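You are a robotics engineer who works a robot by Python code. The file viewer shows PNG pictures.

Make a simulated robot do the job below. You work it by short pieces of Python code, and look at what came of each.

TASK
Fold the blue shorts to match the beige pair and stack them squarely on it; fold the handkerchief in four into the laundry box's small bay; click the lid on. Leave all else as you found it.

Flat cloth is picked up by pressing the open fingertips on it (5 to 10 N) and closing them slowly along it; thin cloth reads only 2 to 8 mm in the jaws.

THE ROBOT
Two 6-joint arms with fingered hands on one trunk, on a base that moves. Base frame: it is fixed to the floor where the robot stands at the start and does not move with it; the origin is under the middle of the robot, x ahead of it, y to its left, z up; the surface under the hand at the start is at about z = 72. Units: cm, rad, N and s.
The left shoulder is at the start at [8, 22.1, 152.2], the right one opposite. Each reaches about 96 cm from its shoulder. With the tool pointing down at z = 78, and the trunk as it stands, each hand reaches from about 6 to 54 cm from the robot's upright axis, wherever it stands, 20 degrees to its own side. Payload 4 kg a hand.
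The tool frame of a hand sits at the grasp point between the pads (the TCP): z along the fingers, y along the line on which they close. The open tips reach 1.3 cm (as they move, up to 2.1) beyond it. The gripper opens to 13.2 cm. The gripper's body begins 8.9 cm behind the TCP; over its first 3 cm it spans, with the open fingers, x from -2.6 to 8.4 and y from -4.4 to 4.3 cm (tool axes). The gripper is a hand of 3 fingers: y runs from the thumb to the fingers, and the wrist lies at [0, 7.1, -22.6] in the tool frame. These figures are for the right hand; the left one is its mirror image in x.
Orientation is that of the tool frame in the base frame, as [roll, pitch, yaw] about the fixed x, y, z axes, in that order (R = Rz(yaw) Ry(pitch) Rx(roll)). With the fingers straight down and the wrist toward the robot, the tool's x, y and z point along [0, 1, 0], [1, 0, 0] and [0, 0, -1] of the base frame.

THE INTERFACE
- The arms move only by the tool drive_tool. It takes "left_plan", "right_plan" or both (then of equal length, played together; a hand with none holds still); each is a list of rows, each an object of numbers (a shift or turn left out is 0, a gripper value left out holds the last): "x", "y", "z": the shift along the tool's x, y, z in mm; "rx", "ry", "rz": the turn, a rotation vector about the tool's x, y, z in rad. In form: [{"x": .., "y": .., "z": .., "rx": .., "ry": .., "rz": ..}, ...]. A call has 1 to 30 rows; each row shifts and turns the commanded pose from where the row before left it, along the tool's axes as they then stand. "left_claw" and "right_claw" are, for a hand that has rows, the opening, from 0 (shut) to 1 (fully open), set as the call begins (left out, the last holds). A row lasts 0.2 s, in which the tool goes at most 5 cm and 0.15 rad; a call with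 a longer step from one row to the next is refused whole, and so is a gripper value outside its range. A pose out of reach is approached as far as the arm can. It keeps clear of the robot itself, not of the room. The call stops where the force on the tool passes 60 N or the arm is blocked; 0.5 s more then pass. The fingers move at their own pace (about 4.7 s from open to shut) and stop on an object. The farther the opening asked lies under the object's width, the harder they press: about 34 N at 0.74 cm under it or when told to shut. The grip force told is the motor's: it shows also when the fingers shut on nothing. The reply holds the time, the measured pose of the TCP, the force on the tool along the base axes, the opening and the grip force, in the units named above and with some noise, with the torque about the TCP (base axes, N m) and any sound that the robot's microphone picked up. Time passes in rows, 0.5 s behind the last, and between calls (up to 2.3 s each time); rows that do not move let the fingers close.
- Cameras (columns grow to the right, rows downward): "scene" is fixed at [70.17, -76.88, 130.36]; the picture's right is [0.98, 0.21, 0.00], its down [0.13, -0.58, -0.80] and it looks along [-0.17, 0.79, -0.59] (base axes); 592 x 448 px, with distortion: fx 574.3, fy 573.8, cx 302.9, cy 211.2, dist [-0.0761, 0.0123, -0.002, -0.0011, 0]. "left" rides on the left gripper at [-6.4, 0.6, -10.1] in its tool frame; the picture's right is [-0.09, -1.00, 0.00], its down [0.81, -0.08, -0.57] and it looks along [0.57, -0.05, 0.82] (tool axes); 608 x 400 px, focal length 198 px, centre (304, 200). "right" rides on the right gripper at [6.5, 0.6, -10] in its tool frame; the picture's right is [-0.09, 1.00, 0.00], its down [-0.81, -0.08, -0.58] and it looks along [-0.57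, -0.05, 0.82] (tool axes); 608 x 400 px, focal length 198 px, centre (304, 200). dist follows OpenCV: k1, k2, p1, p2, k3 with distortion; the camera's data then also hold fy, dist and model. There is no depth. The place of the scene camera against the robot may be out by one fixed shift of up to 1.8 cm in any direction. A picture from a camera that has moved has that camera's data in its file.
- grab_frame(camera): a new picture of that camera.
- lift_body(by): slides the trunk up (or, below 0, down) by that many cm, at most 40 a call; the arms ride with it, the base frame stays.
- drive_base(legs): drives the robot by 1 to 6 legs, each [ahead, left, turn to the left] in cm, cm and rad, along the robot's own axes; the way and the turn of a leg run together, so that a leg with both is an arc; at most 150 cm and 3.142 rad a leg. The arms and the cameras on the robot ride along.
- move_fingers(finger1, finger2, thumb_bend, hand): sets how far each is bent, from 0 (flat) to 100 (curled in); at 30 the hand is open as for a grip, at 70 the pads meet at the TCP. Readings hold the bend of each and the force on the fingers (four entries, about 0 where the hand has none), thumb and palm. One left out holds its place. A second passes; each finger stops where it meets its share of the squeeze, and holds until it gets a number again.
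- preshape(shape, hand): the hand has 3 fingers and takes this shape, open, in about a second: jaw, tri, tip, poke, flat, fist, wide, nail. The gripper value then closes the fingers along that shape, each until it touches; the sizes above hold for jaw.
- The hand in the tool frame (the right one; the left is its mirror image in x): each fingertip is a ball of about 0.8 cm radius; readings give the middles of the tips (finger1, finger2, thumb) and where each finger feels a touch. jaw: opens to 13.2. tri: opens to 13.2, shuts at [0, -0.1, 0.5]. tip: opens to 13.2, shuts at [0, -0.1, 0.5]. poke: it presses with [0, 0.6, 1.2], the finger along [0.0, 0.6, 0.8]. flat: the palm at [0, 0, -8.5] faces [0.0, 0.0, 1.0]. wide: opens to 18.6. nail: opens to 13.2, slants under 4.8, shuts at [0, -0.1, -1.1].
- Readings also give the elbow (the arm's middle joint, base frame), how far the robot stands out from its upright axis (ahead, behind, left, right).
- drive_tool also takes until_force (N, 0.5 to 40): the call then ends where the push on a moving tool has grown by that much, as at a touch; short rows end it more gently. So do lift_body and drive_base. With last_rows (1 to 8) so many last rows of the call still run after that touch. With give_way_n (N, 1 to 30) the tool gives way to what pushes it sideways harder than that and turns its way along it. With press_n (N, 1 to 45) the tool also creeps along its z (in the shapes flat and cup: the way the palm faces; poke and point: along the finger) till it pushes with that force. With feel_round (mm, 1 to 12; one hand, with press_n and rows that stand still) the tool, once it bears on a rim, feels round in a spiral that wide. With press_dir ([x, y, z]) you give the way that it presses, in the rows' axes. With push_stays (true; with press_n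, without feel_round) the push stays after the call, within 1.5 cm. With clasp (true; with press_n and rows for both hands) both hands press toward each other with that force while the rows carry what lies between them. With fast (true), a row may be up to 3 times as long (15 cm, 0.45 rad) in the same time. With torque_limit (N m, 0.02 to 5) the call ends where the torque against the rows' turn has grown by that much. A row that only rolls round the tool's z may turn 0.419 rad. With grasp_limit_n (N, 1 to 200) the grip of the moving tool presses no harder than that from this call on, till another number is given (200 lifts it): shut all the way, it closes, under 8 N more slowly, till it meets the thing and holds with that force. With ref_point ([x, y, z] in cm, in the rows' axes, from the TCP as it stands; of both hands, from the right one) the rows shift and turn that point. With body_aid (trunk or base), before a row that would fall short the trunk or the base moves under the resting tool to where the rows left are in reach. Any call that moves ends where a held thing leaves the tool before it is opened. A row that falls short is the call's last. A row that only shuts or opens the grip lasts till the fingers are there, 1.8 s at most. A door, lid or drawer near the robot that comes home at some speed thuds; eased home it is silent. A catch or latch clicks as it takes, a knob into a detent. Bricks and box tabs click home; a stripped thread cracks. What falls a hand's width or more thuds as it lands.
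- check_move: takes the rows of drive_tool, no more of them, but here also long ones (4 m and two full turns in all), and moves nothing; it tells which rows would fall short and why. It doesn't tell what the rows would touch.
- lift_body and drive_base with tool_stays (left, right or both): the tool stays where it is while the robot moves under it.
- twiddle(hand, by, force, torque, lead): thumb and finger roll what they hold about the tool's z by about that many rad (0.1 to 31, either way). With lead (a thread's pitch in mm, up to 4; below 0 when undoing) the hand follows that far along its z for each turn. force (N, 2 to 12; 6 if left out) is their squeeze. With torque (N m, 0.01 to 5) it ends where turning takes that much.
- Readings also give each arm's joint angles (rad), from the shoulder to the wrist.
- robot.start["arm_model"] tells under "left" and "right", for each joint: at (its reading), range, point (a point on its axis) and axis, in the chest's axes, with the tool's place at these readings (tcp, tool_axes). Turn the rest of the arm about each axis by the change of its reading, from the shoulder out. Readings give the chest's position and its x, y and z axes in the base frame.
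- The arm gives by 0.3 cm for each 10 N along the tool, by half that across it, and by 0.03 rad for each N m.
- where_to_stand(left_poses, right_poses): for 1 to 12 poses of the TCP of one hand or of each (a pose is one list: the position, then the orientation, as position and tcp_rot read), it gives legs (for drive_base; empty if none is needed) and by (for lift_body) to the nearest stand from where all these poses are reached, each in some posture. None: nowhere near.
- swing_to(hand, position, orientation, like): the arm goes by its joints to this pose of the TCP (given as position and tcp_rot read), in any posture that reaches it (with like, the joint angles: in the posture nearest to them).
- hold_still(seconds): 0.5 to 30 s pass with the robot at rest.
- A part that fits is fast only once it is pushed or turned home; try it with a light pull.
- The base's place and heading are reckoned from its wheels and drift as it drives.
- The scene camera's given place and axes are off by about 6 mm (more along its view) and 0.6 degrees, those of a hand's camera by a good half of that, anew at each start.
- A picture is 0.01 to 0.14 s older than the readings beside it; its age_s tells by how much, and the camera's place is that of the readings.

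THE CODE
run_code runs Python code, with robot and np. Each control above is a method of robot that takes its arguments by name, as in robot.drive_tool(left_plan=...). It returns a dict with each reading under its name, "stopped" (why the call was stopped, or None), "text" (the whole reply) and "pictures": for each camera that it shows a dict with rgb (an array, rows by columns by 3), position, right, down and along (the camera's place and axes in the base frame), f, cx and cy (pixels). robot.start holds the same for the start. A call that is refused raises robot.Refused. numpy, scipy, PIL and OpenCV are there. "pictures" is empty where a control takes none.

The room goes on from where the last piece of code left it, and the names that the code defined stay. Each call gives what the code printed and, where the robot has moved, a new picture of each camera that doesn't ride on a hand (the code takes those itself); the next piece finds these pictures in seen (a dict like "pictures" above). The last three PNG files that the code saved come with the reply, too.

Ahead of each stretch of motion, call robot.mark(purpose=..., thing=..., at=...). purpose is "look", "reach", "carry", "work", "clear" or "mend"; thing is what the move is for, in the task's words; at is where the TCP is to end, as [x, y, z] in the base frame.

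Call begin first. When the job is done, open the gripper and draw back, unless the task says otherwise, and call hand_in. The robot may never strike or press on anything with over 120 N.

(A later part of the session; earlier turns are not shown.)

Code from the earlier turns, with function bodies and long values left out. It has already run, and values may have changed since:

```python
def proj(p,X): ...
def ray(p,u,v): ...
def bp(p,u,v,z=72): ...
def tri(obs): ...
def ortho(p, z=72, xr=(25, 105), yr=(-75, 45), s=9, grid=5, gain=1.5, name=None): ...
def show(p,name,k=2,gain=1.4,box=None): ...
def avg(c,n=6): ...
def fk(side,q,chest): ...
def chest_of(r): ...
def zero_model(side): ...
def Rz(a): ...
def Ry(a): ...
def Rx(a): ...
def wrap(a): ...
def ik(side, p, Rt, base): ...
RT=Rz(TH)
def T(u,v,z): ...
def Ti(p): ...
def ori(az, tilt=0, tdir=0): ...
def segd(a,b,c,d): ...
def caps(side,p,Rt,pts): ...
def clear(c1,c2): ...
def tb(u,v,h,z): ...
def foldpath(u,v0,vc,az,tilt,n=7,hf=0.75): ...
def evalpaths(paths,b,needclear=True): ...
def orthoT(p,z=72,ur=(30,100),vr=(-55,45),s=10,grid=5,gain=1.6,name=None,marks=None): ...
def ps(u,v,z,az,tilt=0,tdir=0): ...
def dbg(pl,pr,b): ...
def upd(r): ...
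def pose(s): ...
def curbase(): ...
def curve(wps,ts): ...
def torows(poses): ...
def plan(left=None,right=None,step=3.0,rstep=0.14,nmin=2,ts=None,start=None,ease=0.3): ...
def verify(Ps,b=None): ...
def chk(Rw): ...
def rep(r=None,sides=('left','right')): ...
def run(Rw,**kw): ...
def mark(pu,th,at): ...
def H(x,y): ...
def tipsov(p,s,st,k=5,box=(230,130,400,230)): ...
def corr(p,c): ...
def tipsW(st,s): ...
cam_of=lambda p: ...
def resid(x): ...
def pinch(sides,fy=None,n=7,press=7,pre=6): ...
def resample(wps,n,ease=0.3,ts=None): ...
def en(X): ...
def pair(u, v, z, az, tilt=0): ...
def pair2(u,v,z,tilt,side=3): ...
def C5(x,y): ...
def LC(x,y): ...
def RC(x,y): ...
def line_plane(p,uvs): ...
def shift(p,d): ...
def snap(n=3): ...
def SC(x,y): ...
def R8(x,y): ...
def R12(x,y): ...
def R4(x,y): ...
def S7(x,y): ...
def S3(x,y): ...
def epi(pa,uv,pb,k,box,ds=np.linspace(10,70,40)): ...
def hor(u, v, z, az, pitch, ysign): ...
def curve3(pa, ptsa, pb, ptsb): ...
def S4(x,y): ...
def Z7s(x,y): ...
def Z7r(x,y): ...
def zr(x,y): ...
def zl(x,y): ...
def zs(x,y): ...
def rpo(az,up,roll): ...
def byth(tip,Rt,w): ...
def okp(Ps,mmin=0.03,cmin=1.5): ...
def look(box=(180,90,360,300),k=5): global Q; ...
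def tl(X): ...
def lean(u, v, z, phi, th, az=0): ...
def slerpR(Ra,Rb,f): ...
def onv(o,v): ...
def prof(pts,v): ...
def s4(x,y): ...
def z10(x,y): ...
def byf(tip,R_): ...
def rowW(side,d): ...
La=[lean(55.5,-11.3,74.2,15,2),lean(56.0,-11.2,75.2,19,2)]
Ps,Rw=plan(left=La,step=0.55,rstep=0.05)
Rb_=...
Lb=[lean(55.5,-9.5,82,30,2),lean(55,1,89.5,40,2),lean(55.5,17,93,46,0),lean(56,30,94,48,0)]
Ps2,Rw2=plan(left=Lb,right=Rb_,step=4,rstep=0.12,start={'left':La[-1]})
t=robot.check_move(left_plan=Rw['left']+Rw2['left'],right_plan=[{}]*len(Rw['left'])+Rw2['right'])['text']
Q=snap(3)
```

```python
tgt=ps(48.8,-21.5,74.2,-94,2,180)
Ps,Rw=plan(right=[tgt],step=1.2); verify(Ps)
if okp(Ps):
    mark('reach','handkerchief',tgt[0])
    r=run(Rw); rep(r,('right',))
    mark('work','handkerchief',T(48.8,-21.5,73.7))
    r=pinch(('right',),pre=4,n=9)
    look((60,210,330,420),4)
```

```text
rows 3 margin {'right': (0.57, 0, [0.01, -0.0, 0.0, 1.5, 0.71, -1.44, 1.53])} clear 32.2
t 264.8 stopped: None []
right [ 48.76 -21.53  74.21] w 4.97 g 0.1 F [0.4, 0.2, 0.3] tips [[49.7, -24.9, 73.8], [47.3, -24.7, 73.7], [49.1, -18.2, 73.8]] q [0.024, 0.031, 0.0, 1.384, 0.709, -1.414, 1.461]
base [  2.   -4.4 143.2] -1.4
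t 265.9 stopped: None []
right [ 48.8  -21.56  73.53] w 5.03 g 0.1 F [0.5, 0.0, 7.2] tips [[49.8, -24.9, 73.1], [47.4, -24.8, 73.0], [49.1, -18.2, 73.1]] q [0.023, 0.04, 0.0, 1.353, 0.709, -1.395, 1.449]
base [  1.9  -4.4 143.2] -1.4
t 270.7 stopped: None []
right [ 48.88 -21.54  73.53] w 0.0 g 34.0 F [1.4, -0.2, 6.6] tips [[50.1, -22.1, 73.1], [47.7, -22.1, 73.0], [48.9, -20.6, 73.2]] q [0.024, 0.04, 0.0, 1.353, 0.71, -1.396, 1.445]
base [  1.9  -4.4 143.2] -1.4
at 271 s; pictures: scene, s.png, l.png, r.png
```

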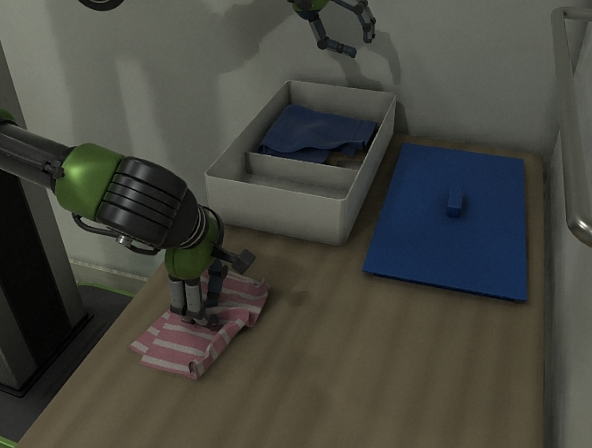

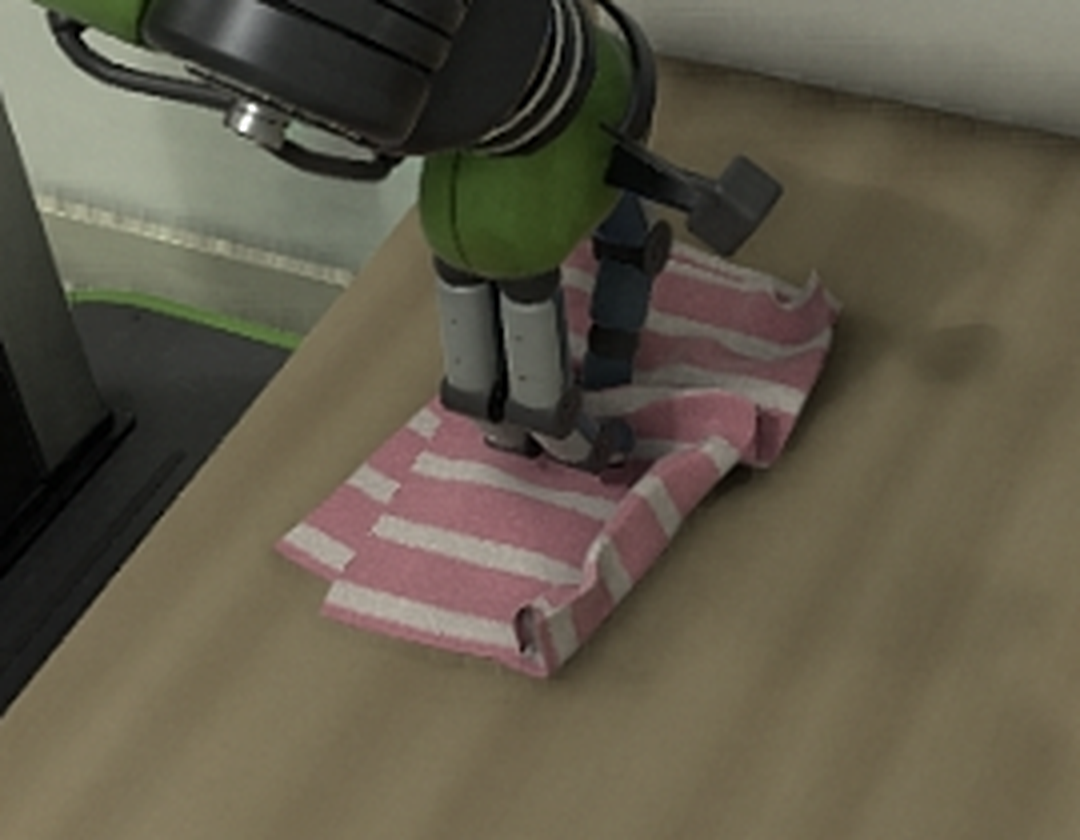

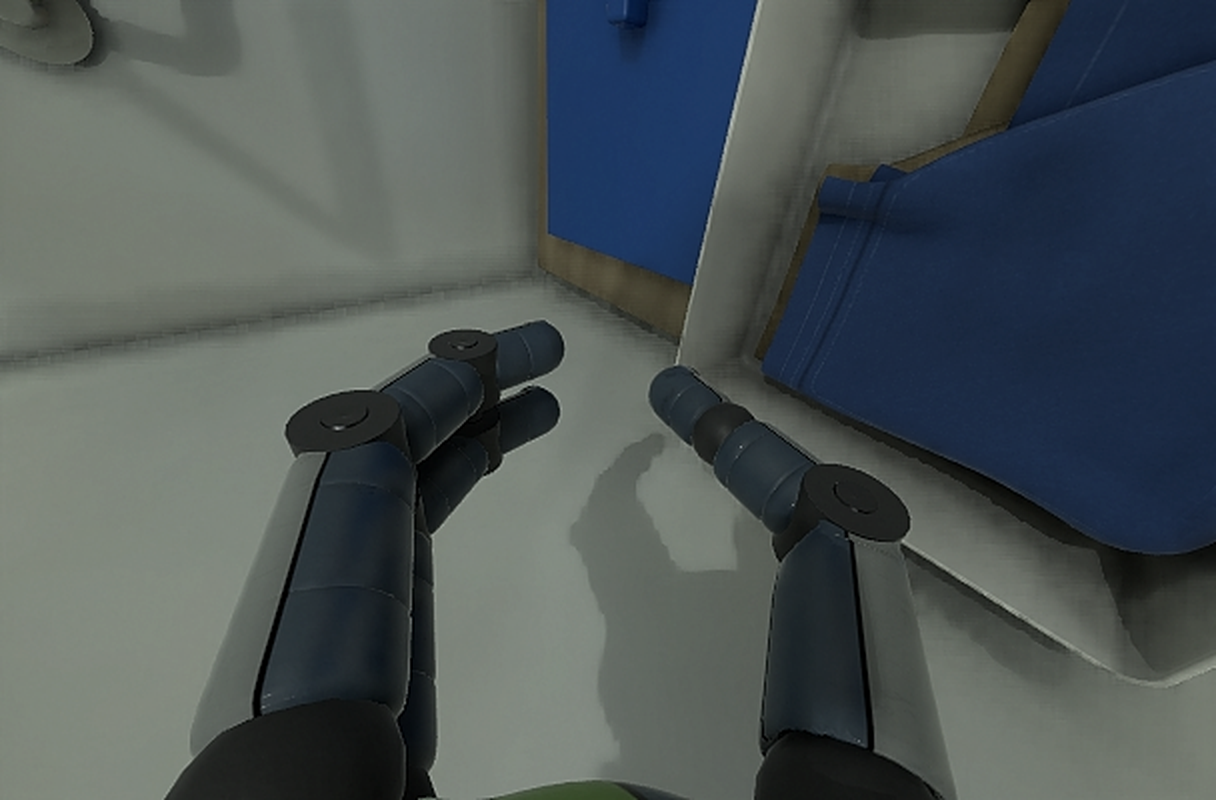

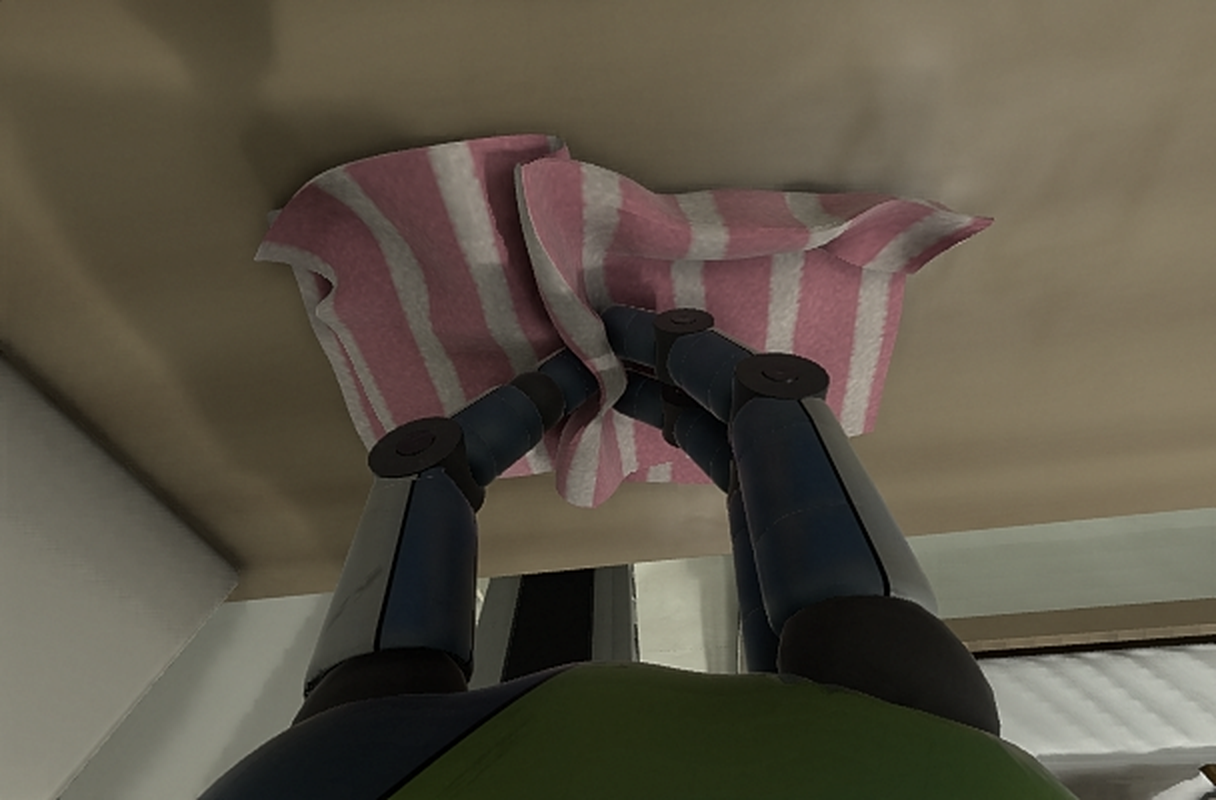

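```python
b=curbase()
dbg([pose('left')]*6,[ps(48.9,-21.5,z,-94,t,180) for z,t in ((78,2),(82,2),(86,2),(88,2),(90,5),(95,10))],b)
dbg([pose('left')]*7,[lean(50,-18,92,20,0,-75),lean(52,-12,95,30,0,-50),lean(55,-5,95,35,0,-25),lean(58,3,95,40,0,-5),lean(60,6.9,92,36,0,0),lean(60,6.9,85,30,0,0),lean(50,6.9,74,15,0,0)],b)
```

```text
0 l [ 0.38 -0.03  1.96  0.05 -1.81 -0.33] m0.20 E[ 13.  18. 106.] r [ 0.02  0.02  1.5   0.7  -1.5   1.53] m0.51 E[ 14. -27. 106.] cl 32.2
1 l [ 0.38 -0.03  1.96  0.05 -1.81 -0.33] m0.20 E[ 13.  18. 106.] r [ 0.02  0.01  1.63  0.7  -1.59  1.61] m0.42 E[ 13. -27. 106.] cl 32.2
2 l [ 0.38 -0.03  1.96  0.05 -1.81 -0.33] m0.20 E[ 13.  18. 106.] r [ 0.02  0.01  1.75  0.7  -1.67  1.69] m0.33 E[ 13. -27. 106.] cl 32.2
3 l [ 0.38 -0.03  1.96  0.05 -1.81 -0.33] m0.20 E[ 13.  18. 106.] r [ 0.02  0.02  1.8   0.71 -1.72  1.72] m0.29 E[ 14. -27. 106.] cl 32.2
4 l [ 0.38 -0.03  1.96  0.05 -1.81 -0.33] m0.20 E[ 13.  18. 106.] r [ 0.03 -0.01  1.88  0.71 -1.72  1.73] m0.28 E[ 13. -27. 106.] cl 32.2
5 l [ 0.38 -0.03  1.96  0.05 -1.81 -0.33] m0.20 E[ 13.  18. 106.] r [ 0.03 -0.02  2.04  0.72 -1.77  1.76] m0.24 E[ 12. -27. 106.] cl 32.2
0 l [ 0.38 -0.03  1.96  0.05 -1.81 -0.33] m0.20 E[ 13.  18. 106.] r [-0.26  0.13  1.82  0.37 -1.93  1.68] m0.08 E[ 17. -25. 107.] cl 30.3
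1 l [ 0.38 -0.03  1.96  0.05 -1.81 -0.33] m0.20 E[ 13.  18. 106.] r [-0.46  0.2   1.8   0.19 -2.04  1.39] m-0.03 E[ 19. -22. 107.] cl 23.5
2 l [ 0.38 -0.03  1.96  0.05 -1.81 -0.33] m0.20 E[ 13.  18. 106.] r [-0.58  0.26  1.7   0.08 -2.01  1.03] m0.00 E[ 20. -20. 108.] cl 16.1
3 l [ 0.38 -0.03  1.96  0.05 -1.81 -0.33] m0.20 E[ 13.  18. 106.] r [-0.68  0.35  1.54  0.   -1.9   0.74] m0.11 E[ 22. -17. 109.] cl 9.6
4 l [ 0.38 -0.03  1.96  0.05 -1.81 -0.33] m0.20 E[ 13.  18. 106.] r [-0.68  0.47  1.28  0.04 -1.81  0.67] m0.19 E[ 25. -14. 112.] cl 6.7
5 l [ 0.38 -0.03  1.96  0.05 -1.81 -0.33] m0.20 E[ 13.  18. 106.] r [-0.66  0.55  0.98  0.1  -1.67  0.64] m0.34 E[ 27. -13. 113.] cl 8.3
6 l [ 0.38 -0.03  1.96  0.05 -1.81 -0.33] m0.20 E[ 13.  18. 106.] r [-0.7   0.56  0.64  0.27 -1.55  0.62] m0.27 E[ 27. -12. 114.] cl 8.4
at 271 s; pictures: none, as the robot has not moved
```

```python
tgt=ps(48.9,-21.5,88.5,-94,2,180)
Ps,Rw=plan(right=[tgt],step=1.3); verify(Ps)
if okp(Ps):
    mark('work','handkerchief',tgt[0])
    r=run(Rw); rep(r,('right',))
    look((60,130,330,400),4)
```

```text
rows 14 margin {'right': (0.28, 14, [0.02, 0.02, 0.0, 1.81, 0.71, -1.73, 1.73])} clear 32.2
t 274.7 stopped: None []
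right [ 48.85 -21.59  88.19] w 0.0 g 34.3 F [1.1, 0.0, 0.2] tips [[50.1, -22.2, 87.8], [47.7, -22.1, 87.7], [48.9, -20.7, 87.9]] q [0.026, 0.01, 0.0, 1.817, 0.709, -1.73, 1.728]
base [  2.   -4.4 143.2] -1.4
at 275 s; pictures: scene, s.png, l.png, r.png
```

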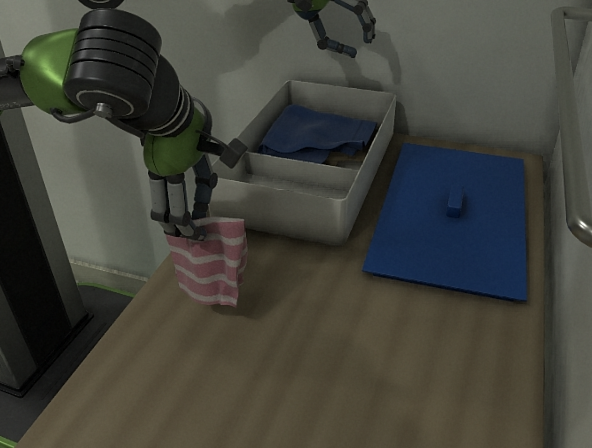

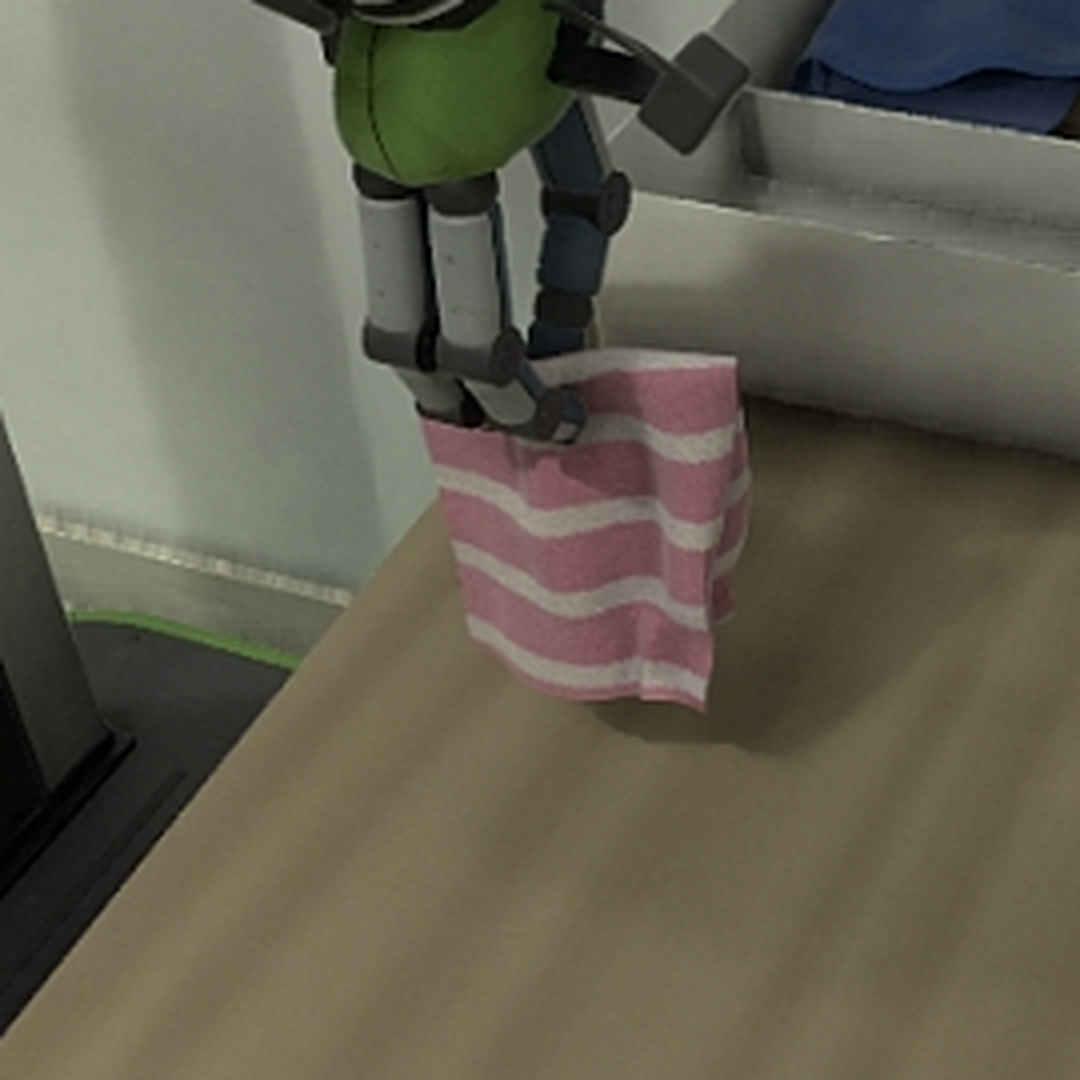

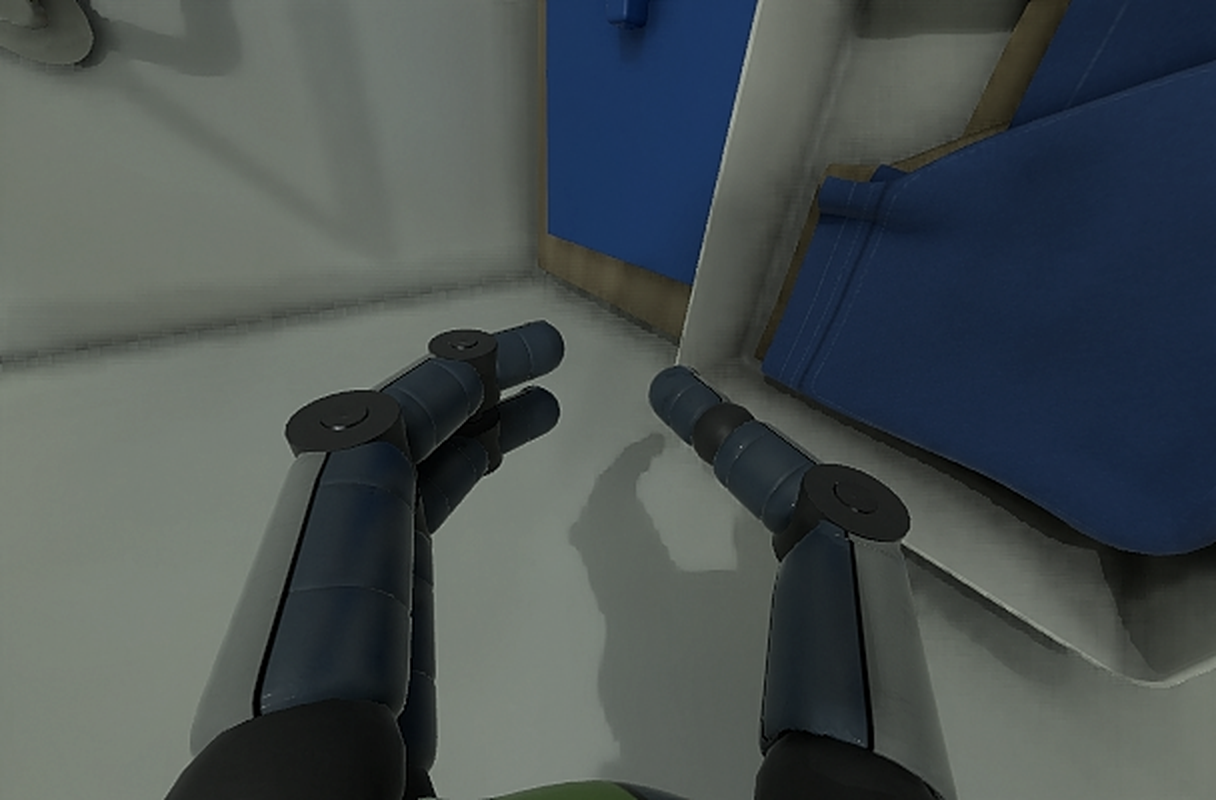

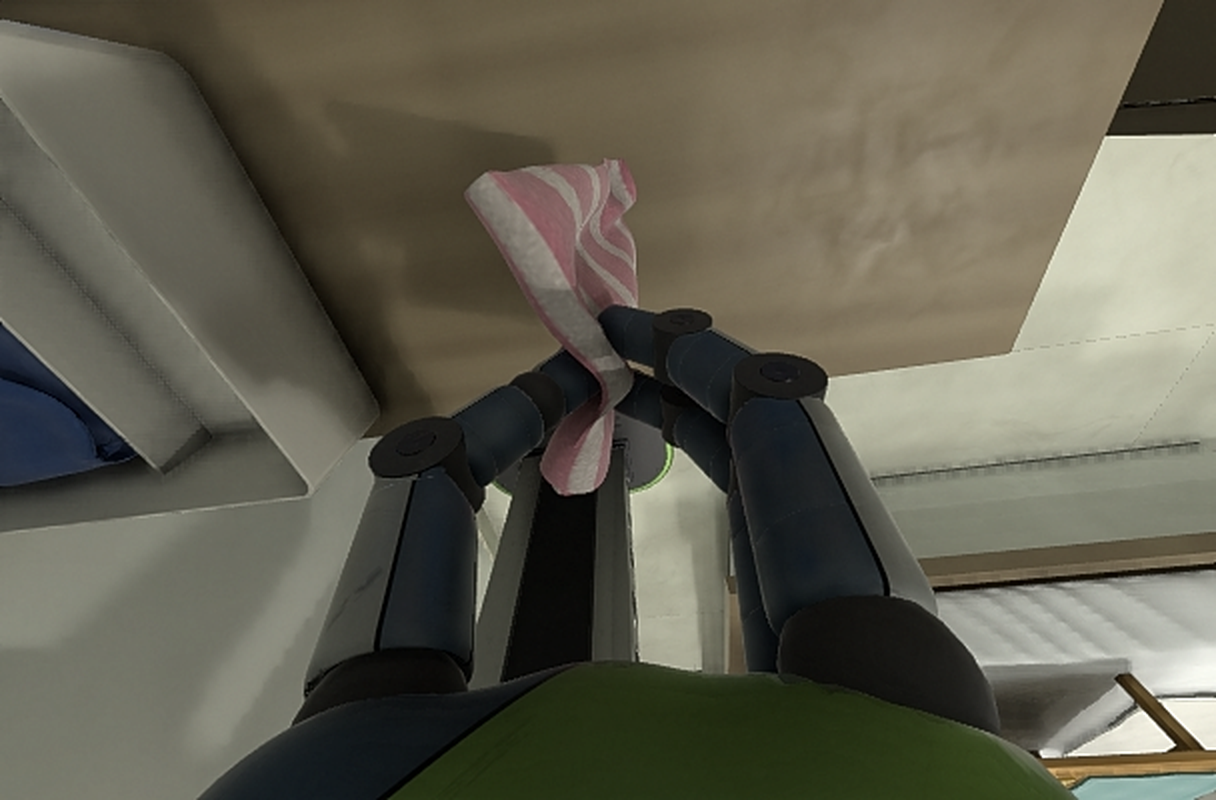

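```python
Q=snap(6)
sc=lambda x,y:(60+x/4-0.5+0.125,130+y/4-0.5+0.125)
S=Q['scene'];Rr=Q['right']
print('crest end',tri([(S,*sc(737,358)),(Rr,*H(475,182))]))
print('bottom far',tri([(S,*sc(705,710)),(Rr,*H(618,162))]))
for nm,(x,y) in dict(bl=(470,632),tl=(422,420),bm=(560,695),back=(733,618)).items():
    for v in (-22.5,-21,-19.5):
        o=Ti(S['position']); d=RT.T@ray(S,*sc(x,y)) if np.ndim(ray(S,*sc(x,y)))==1 else None
        print(nm,v,np.round(o+d*(v-o[1])/d[1],1))
show(S,'s.png',9,1.6,(150,200,270,320))
show(Rr,'r.png',6,1.6,(210,60,370,260))
```

```text
crest end (array([ 52.358, -24.834,  89.424]), [array([ 0.4, -0.1]), array([0.9, 1. ])])
bottom far (array([ 51.447, -27.912,  77.505]), [array([0.3, 0. ]), array([0.2, 0.4])])
bl -22.5 [ 45.5 -22.5  78.2]
bl -21 [ 44.5 -21.   76.5]
bl -19.5 [ 43.4 -19.5  74.8]
tl -22.5 [ 45.2 -22.5  87. ]
tl -21 [ 44.1 -21.   85.6]
tl -19.5 [ 43.1 -19.5  84.2]
bm -22.5 [ 48.5 -22.5  76.2]
bm -21 [ 47.6 -21.   74.5]
bm -19.5 [ 46.6 -19.5  72.7]
back -22.5 [ 55.  -22.5  81.6]
back -21 [ 54.3 -21.   80. ]
back -19.5 [ 53.6 -19.5  78.5]
at 275 s; pictures: s.png, r.png
```

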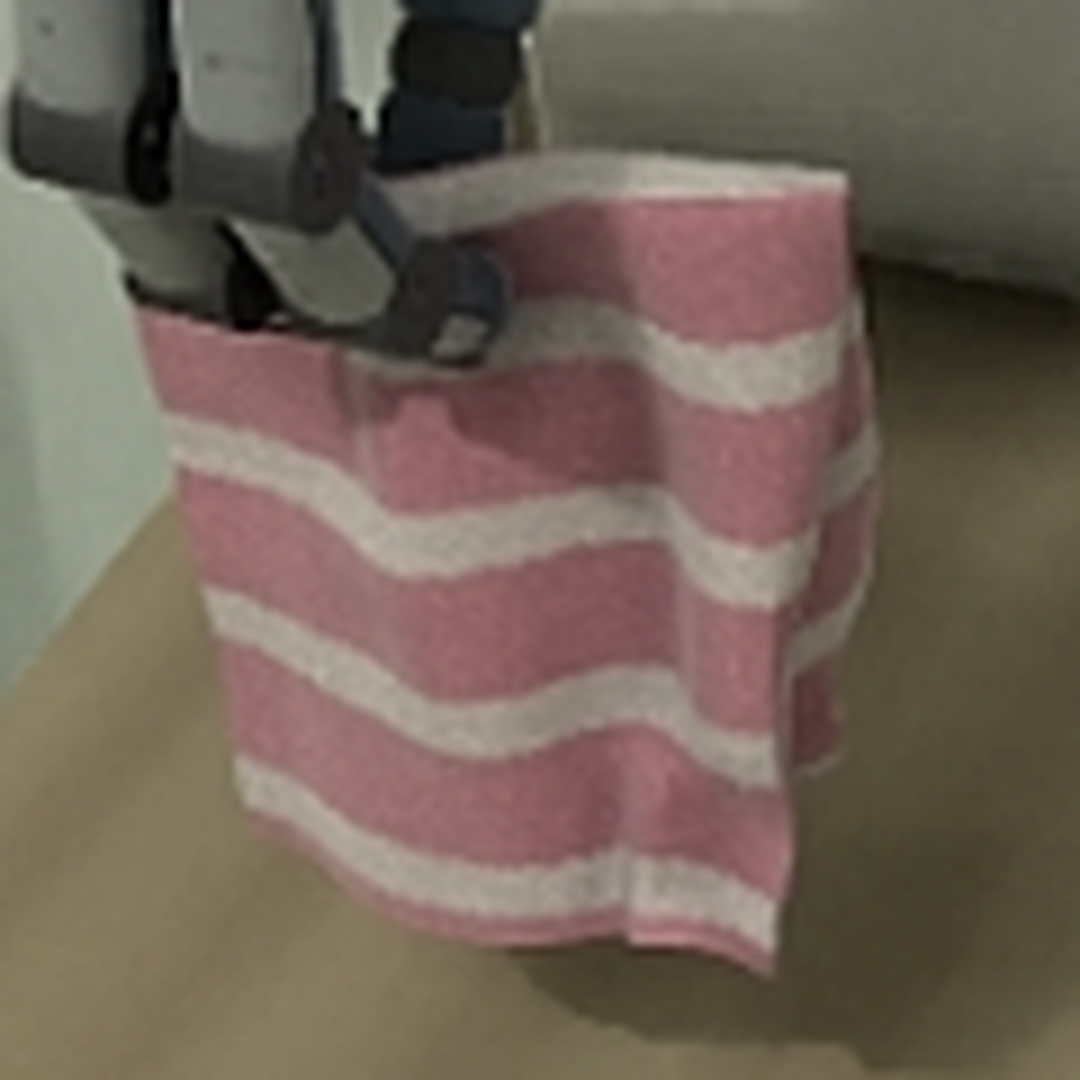

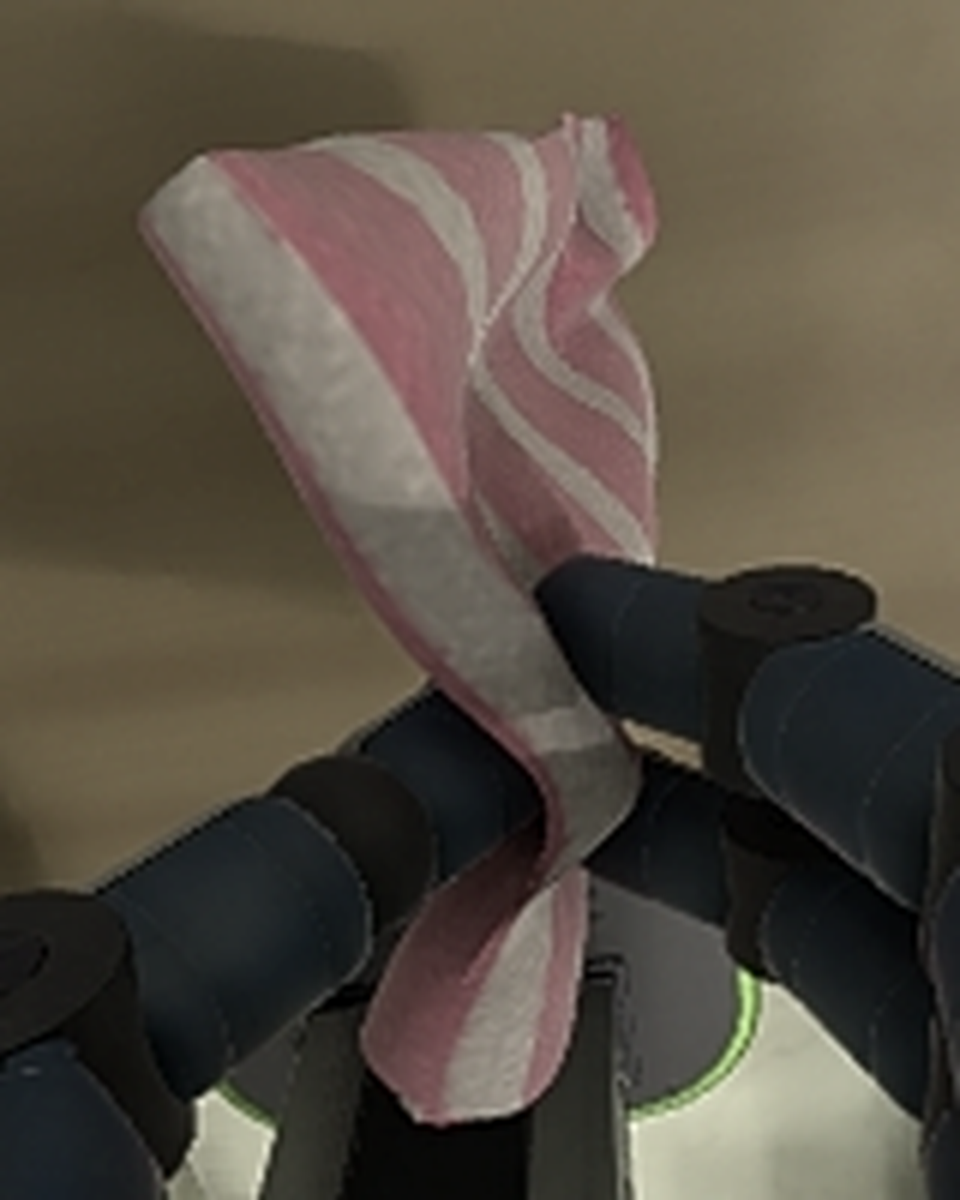

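```python
b=curbase()
wp=[lean(51,-19,92,20,0,-82),lean(54,-13,95,34,0,-56),lean(56,-5,95.5,40,0,-26),lean(57,4,95,40,0,-4),lean(57.3,6.2,90,37,0,0)]
dbg([pose('left')]*5,wp,b)
Ps,Rw=plan(right=wp,step=2.2,rstep=0.1); verify(Ps)
for p in Ps['right'][::2]: print(np.round(Ti(p[0]),1))
chk(Rw)
dbg([pose('left')]*5,[lean(57.5,6.2,84,34,0,0),lean(54,6.2,79,32,0,0),lean(50.3,6.2,74.3,30,0,0),lean(50.3,6.2,74.3,25,0,0),lean(49,6.2,73.6,20,0,0)],b)
```

```text
0 l [ 0.38 -0.03  1.96  0.05 -1.81 -0.34] m0.20 E[ 13.  18. 106.] r [-0.23  0.15  1.79  0.37 -1.89  1.76] m0.11 E[ 18. -25. 107.] cl 31.2
1 l [ 0.38 -0.03  1.96  0.05 -1.81 -0.34] m0.20 E[ 13.  18. 106.] r [-0.46  0.23  1.74  0.11 -1.99  1.46] m0.02 E[ 20. -21. 108.] cl 23.6
2 l [ 0.38 -0.03  1.96  0.05 -1.81 -0.34] m0.20 E[ 13.  18. 106.] r [-0.61  0.26  1.69  0.   -1.95  1.04] m0.05 E[ 20. -19. 108.] cl 15.8
3 l [ 0.38 -0.03  1.96  0.05 -1.81 -0.34] m0.20 E[ 13.  18. 106.] r [-0.7   0.35  1.56  0.   -1.9   0.75] m0.11 E[ 22. -16. 109.] cl 8.6
4 l [ 0.38 -0.03  1.96  0.05 -1.81 -0.34] m0.20 E[ 13.  18. 106.] r [-0.71  0.38  1.36  0.03 -1.79  0.69] m0.22 E[ 23. -16. 110.] cl 6.6
rows 26 margin {'right': (0.02, 11, [-0.44, 0.23, 0.0, 1.75, 0.14, -1.99, 1.5])} clear 6.6
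[ 48.8 -21.6  88.2]
[ 49.5 -21.   89.5]
[ 50.2 -20.1  90.9]
[ 51.1 -18.9  92.1]
[ 52.1 -17.1  93.4]
[ 53.2 -14.9  94.5]
[ 54.2 -12.4  95.1]
[55.  -9.8 95.3]
[55.6 -6.9 95.5]
[56.2 -3.6 95.5]
[56.7  0.6 95.3]
[57.   3.8 95. ]
[57.2  5.4 93.2]
[57.3  6.2 90. ]
every row is in reach
right fingertips at the last pose, as now bent (base frame): [[58.5, 1.7, 89.9], [58.3, -0.7, 90.0], [57.2, 0.6, 89.2]]
0 l [ 0.38 -0.03  1.96  0.05 -1.81 -0.34] m0.20 E[ 13.  18. 106.] r [-0.69  0.42  1.14  0.07 -1.65  0.67] m0.36 E[ 24. -15. 111.] cl 8.6
1 l [ 0.38 -0.03  1.96  0.05 -1.81 -0.34] m0.20 E[ 13.  18. 106.] r [-0.73  0.38  1.06  0.09 -1.55  0.7 ] m0.46 E[ 22. -15. 110.] cl 8.6
2 l [ 0.38 -0.03  1.96  0.05 -1.81 -0.34] m0.20 E[ 13.  18. 106.] r [-0.76  0.35  0.97  0.12 -1.45  0.72] m0.55 E[ 21. -16. 109.] cl 9.4
3 l [ 0.38 -0.03  1.96  0.05 -1.81 -0.34] m0.20 E[ 13.  18. 106.] r [-0.74  0.4   0.9   0.17 -1.51  0.68] m0.50 E[ 23. -15. 110.] cl 9.1
4 l [ 0.38 -0.03  1.96  0.05 -1.81 -0.34] m0.20 E[ 13.  18. 106.] r [-0.73  0.43  0.84  0.22 -1.54  0.67] m0.46 E[ 24. -14. 111.] cl 9.1
at 275 s; pictures: scene
```

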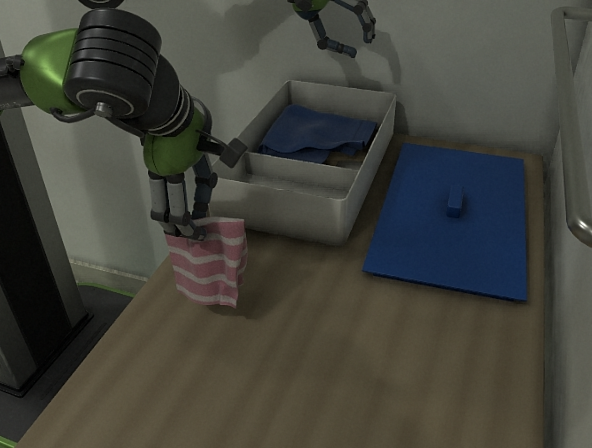

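```python
wp=[lean(51,-19,92,21,0,-83),lean(54,-13,94.8,36,0,-58),lean(56,-5,95.5,41,0,-27),lean(56.6,3,95,40,0,-4),lean(56.8,6.1,92,38,0,0)]
Ps,Rw=plan(right=wp,step=2.0,rstep=0.1,ease=0.5); verify(Ps)
if okp(Ps):
    mark('carry','handkerchief',wp[-1][0])
    r=run(Rw); rep(r,('right',))
    look((190,50,410,270),5)
```

```text
rows 25 margin {'right': (0.04, 11, [-0.46, 0.23, 0.0, 1.73, 0.1, -1.96, 1.52])} clear 6.6
t 280.5 stopped: None []
right [56.88  6.17 92.01] w 0.03 g 33.5 F [1.7, 2.6, 0.2] tips [[57.5, 7.4, 91.9], [57.7, 5.0, 92.0], [56.4, 6.1, 91.4]] q [-0.723, 0.367, 0.0, 1.452, 0.021, -1.841, 0.707]
base [  2.   -4.3 143.2] -1.4
at 281 s; pictures: scene, s.png, l.png, r.png
```

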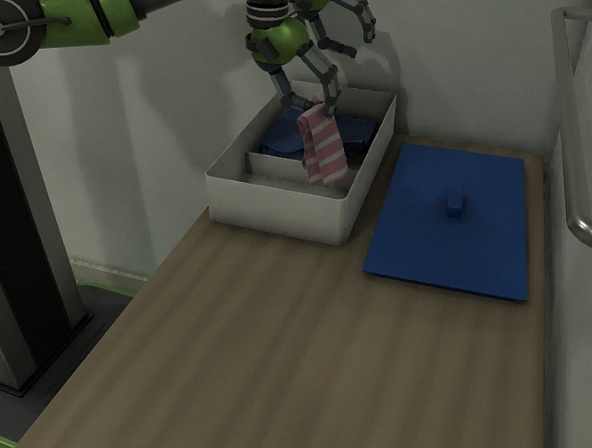

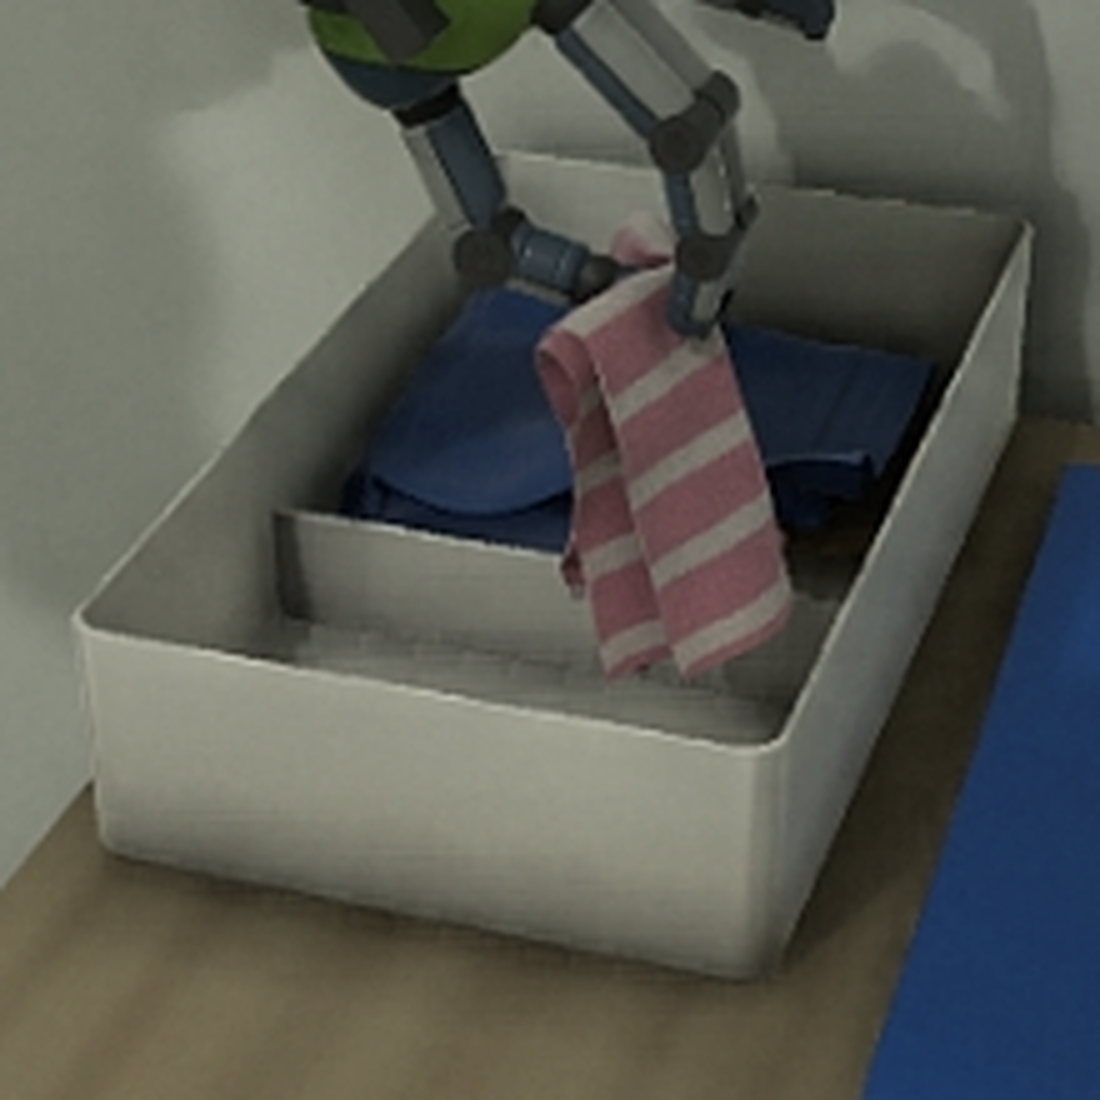

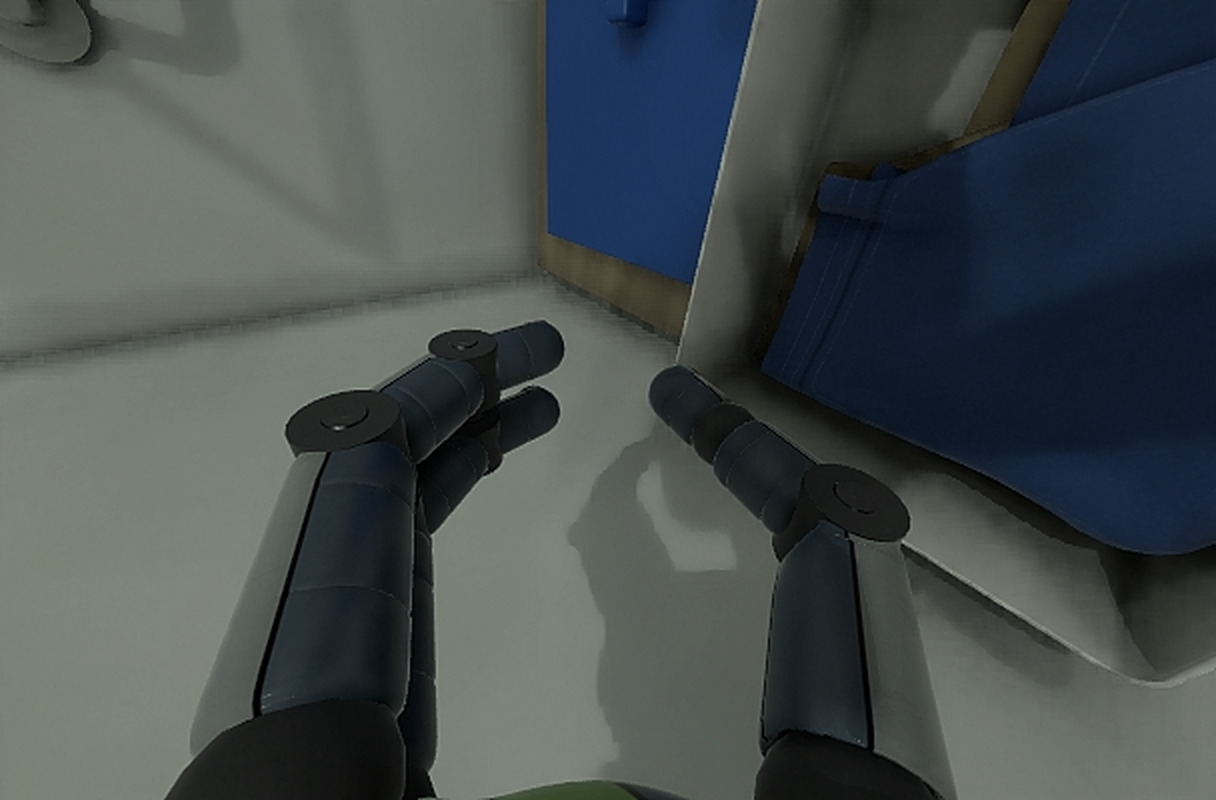

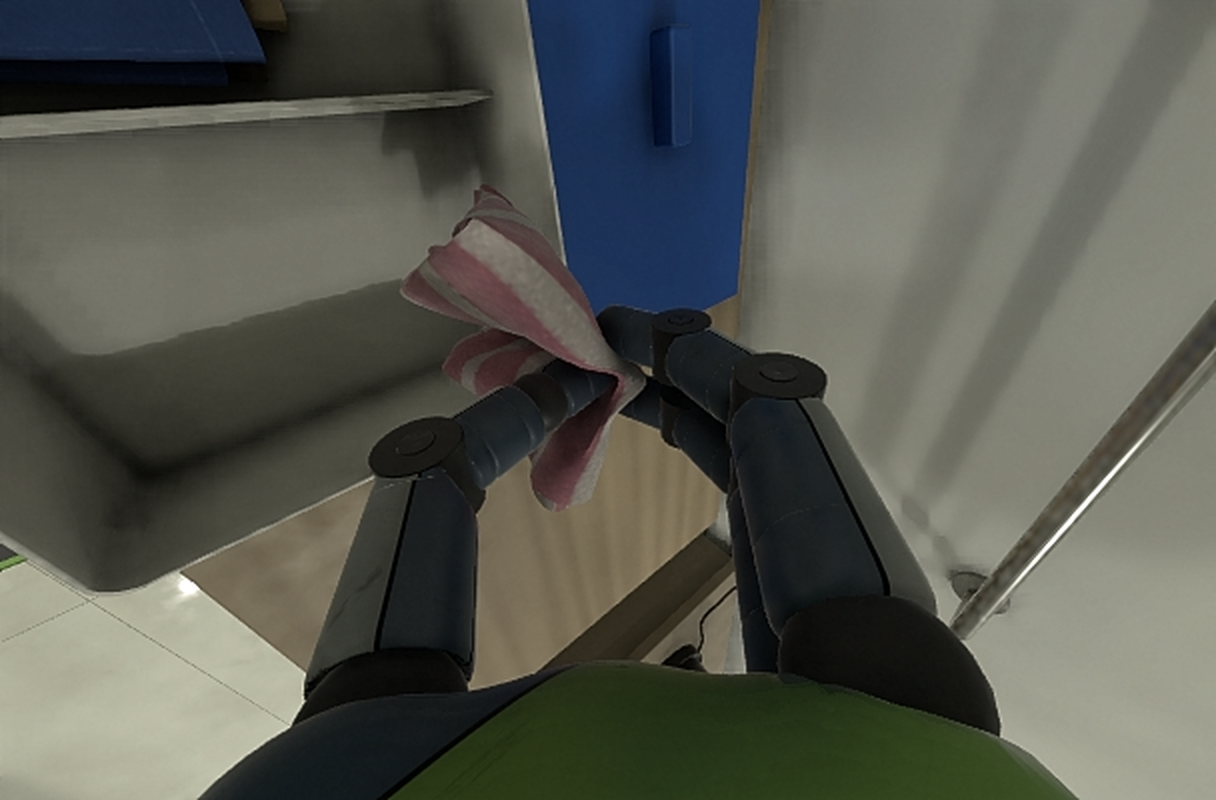

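```python
Q=snap(6);S=Q['scene'];Rr=Q['right']
def sonv(px,v):
    o=Ti(S['position']); d=RT.T@ray(S,*px); return np.round(o+d*(v-o[1])/d[1],1)
sc=lambda x,y:(190+x/5-0.4,50+y/5-0.4)
for nm,(x,y) in dict(nearcorner=(610,680),farcorner=(685,678),farmid=(790,610),crestR=(540,350),leftlow=(575,592)).items():
    print(nm,[sonv(sc(x,y),v).tolist() for v in ((1,2,3) if nm in('nearcorner','farcorner','crestR') else (6,8,10,12))])
show(S,'s.png',10,1.7,(280,85,370,195))
show(Rr,'r.png',6,1.7,(180,70,340,270))
orthoT(Rr,81,(45,68),(-5,20),30,2,1.6,'o.png')
```

```text
nearcorner [[56.6, 1.0, 81.4], [56.3, 2.0, 80.7], [56.0, 3.0, 80.0]]
farcorner [[59.0, 1.0, 82.0], [58.7, 2.0, 81.3], [58.4, 3.0, 80.6]]
farmid [[61.0, 6.0, 81.8], [60.5, 8.0, 80.5], [60.1, 10.0, 79.2], [59.7, 12.0, 77.9]]
crestR [[54.4, 1.0, 92.3], [54.1, 2.0, 91.8], [53.7, 3.0, 91.2]]
leftlow [[53.9, 6.0, 81.1], [53.3, 8.0, 79.8], [52.6, 10.0, 78.5], [52.0, 12.0, 77.2]]
at 281 s; pictures: s.png, r.png, o.png
```

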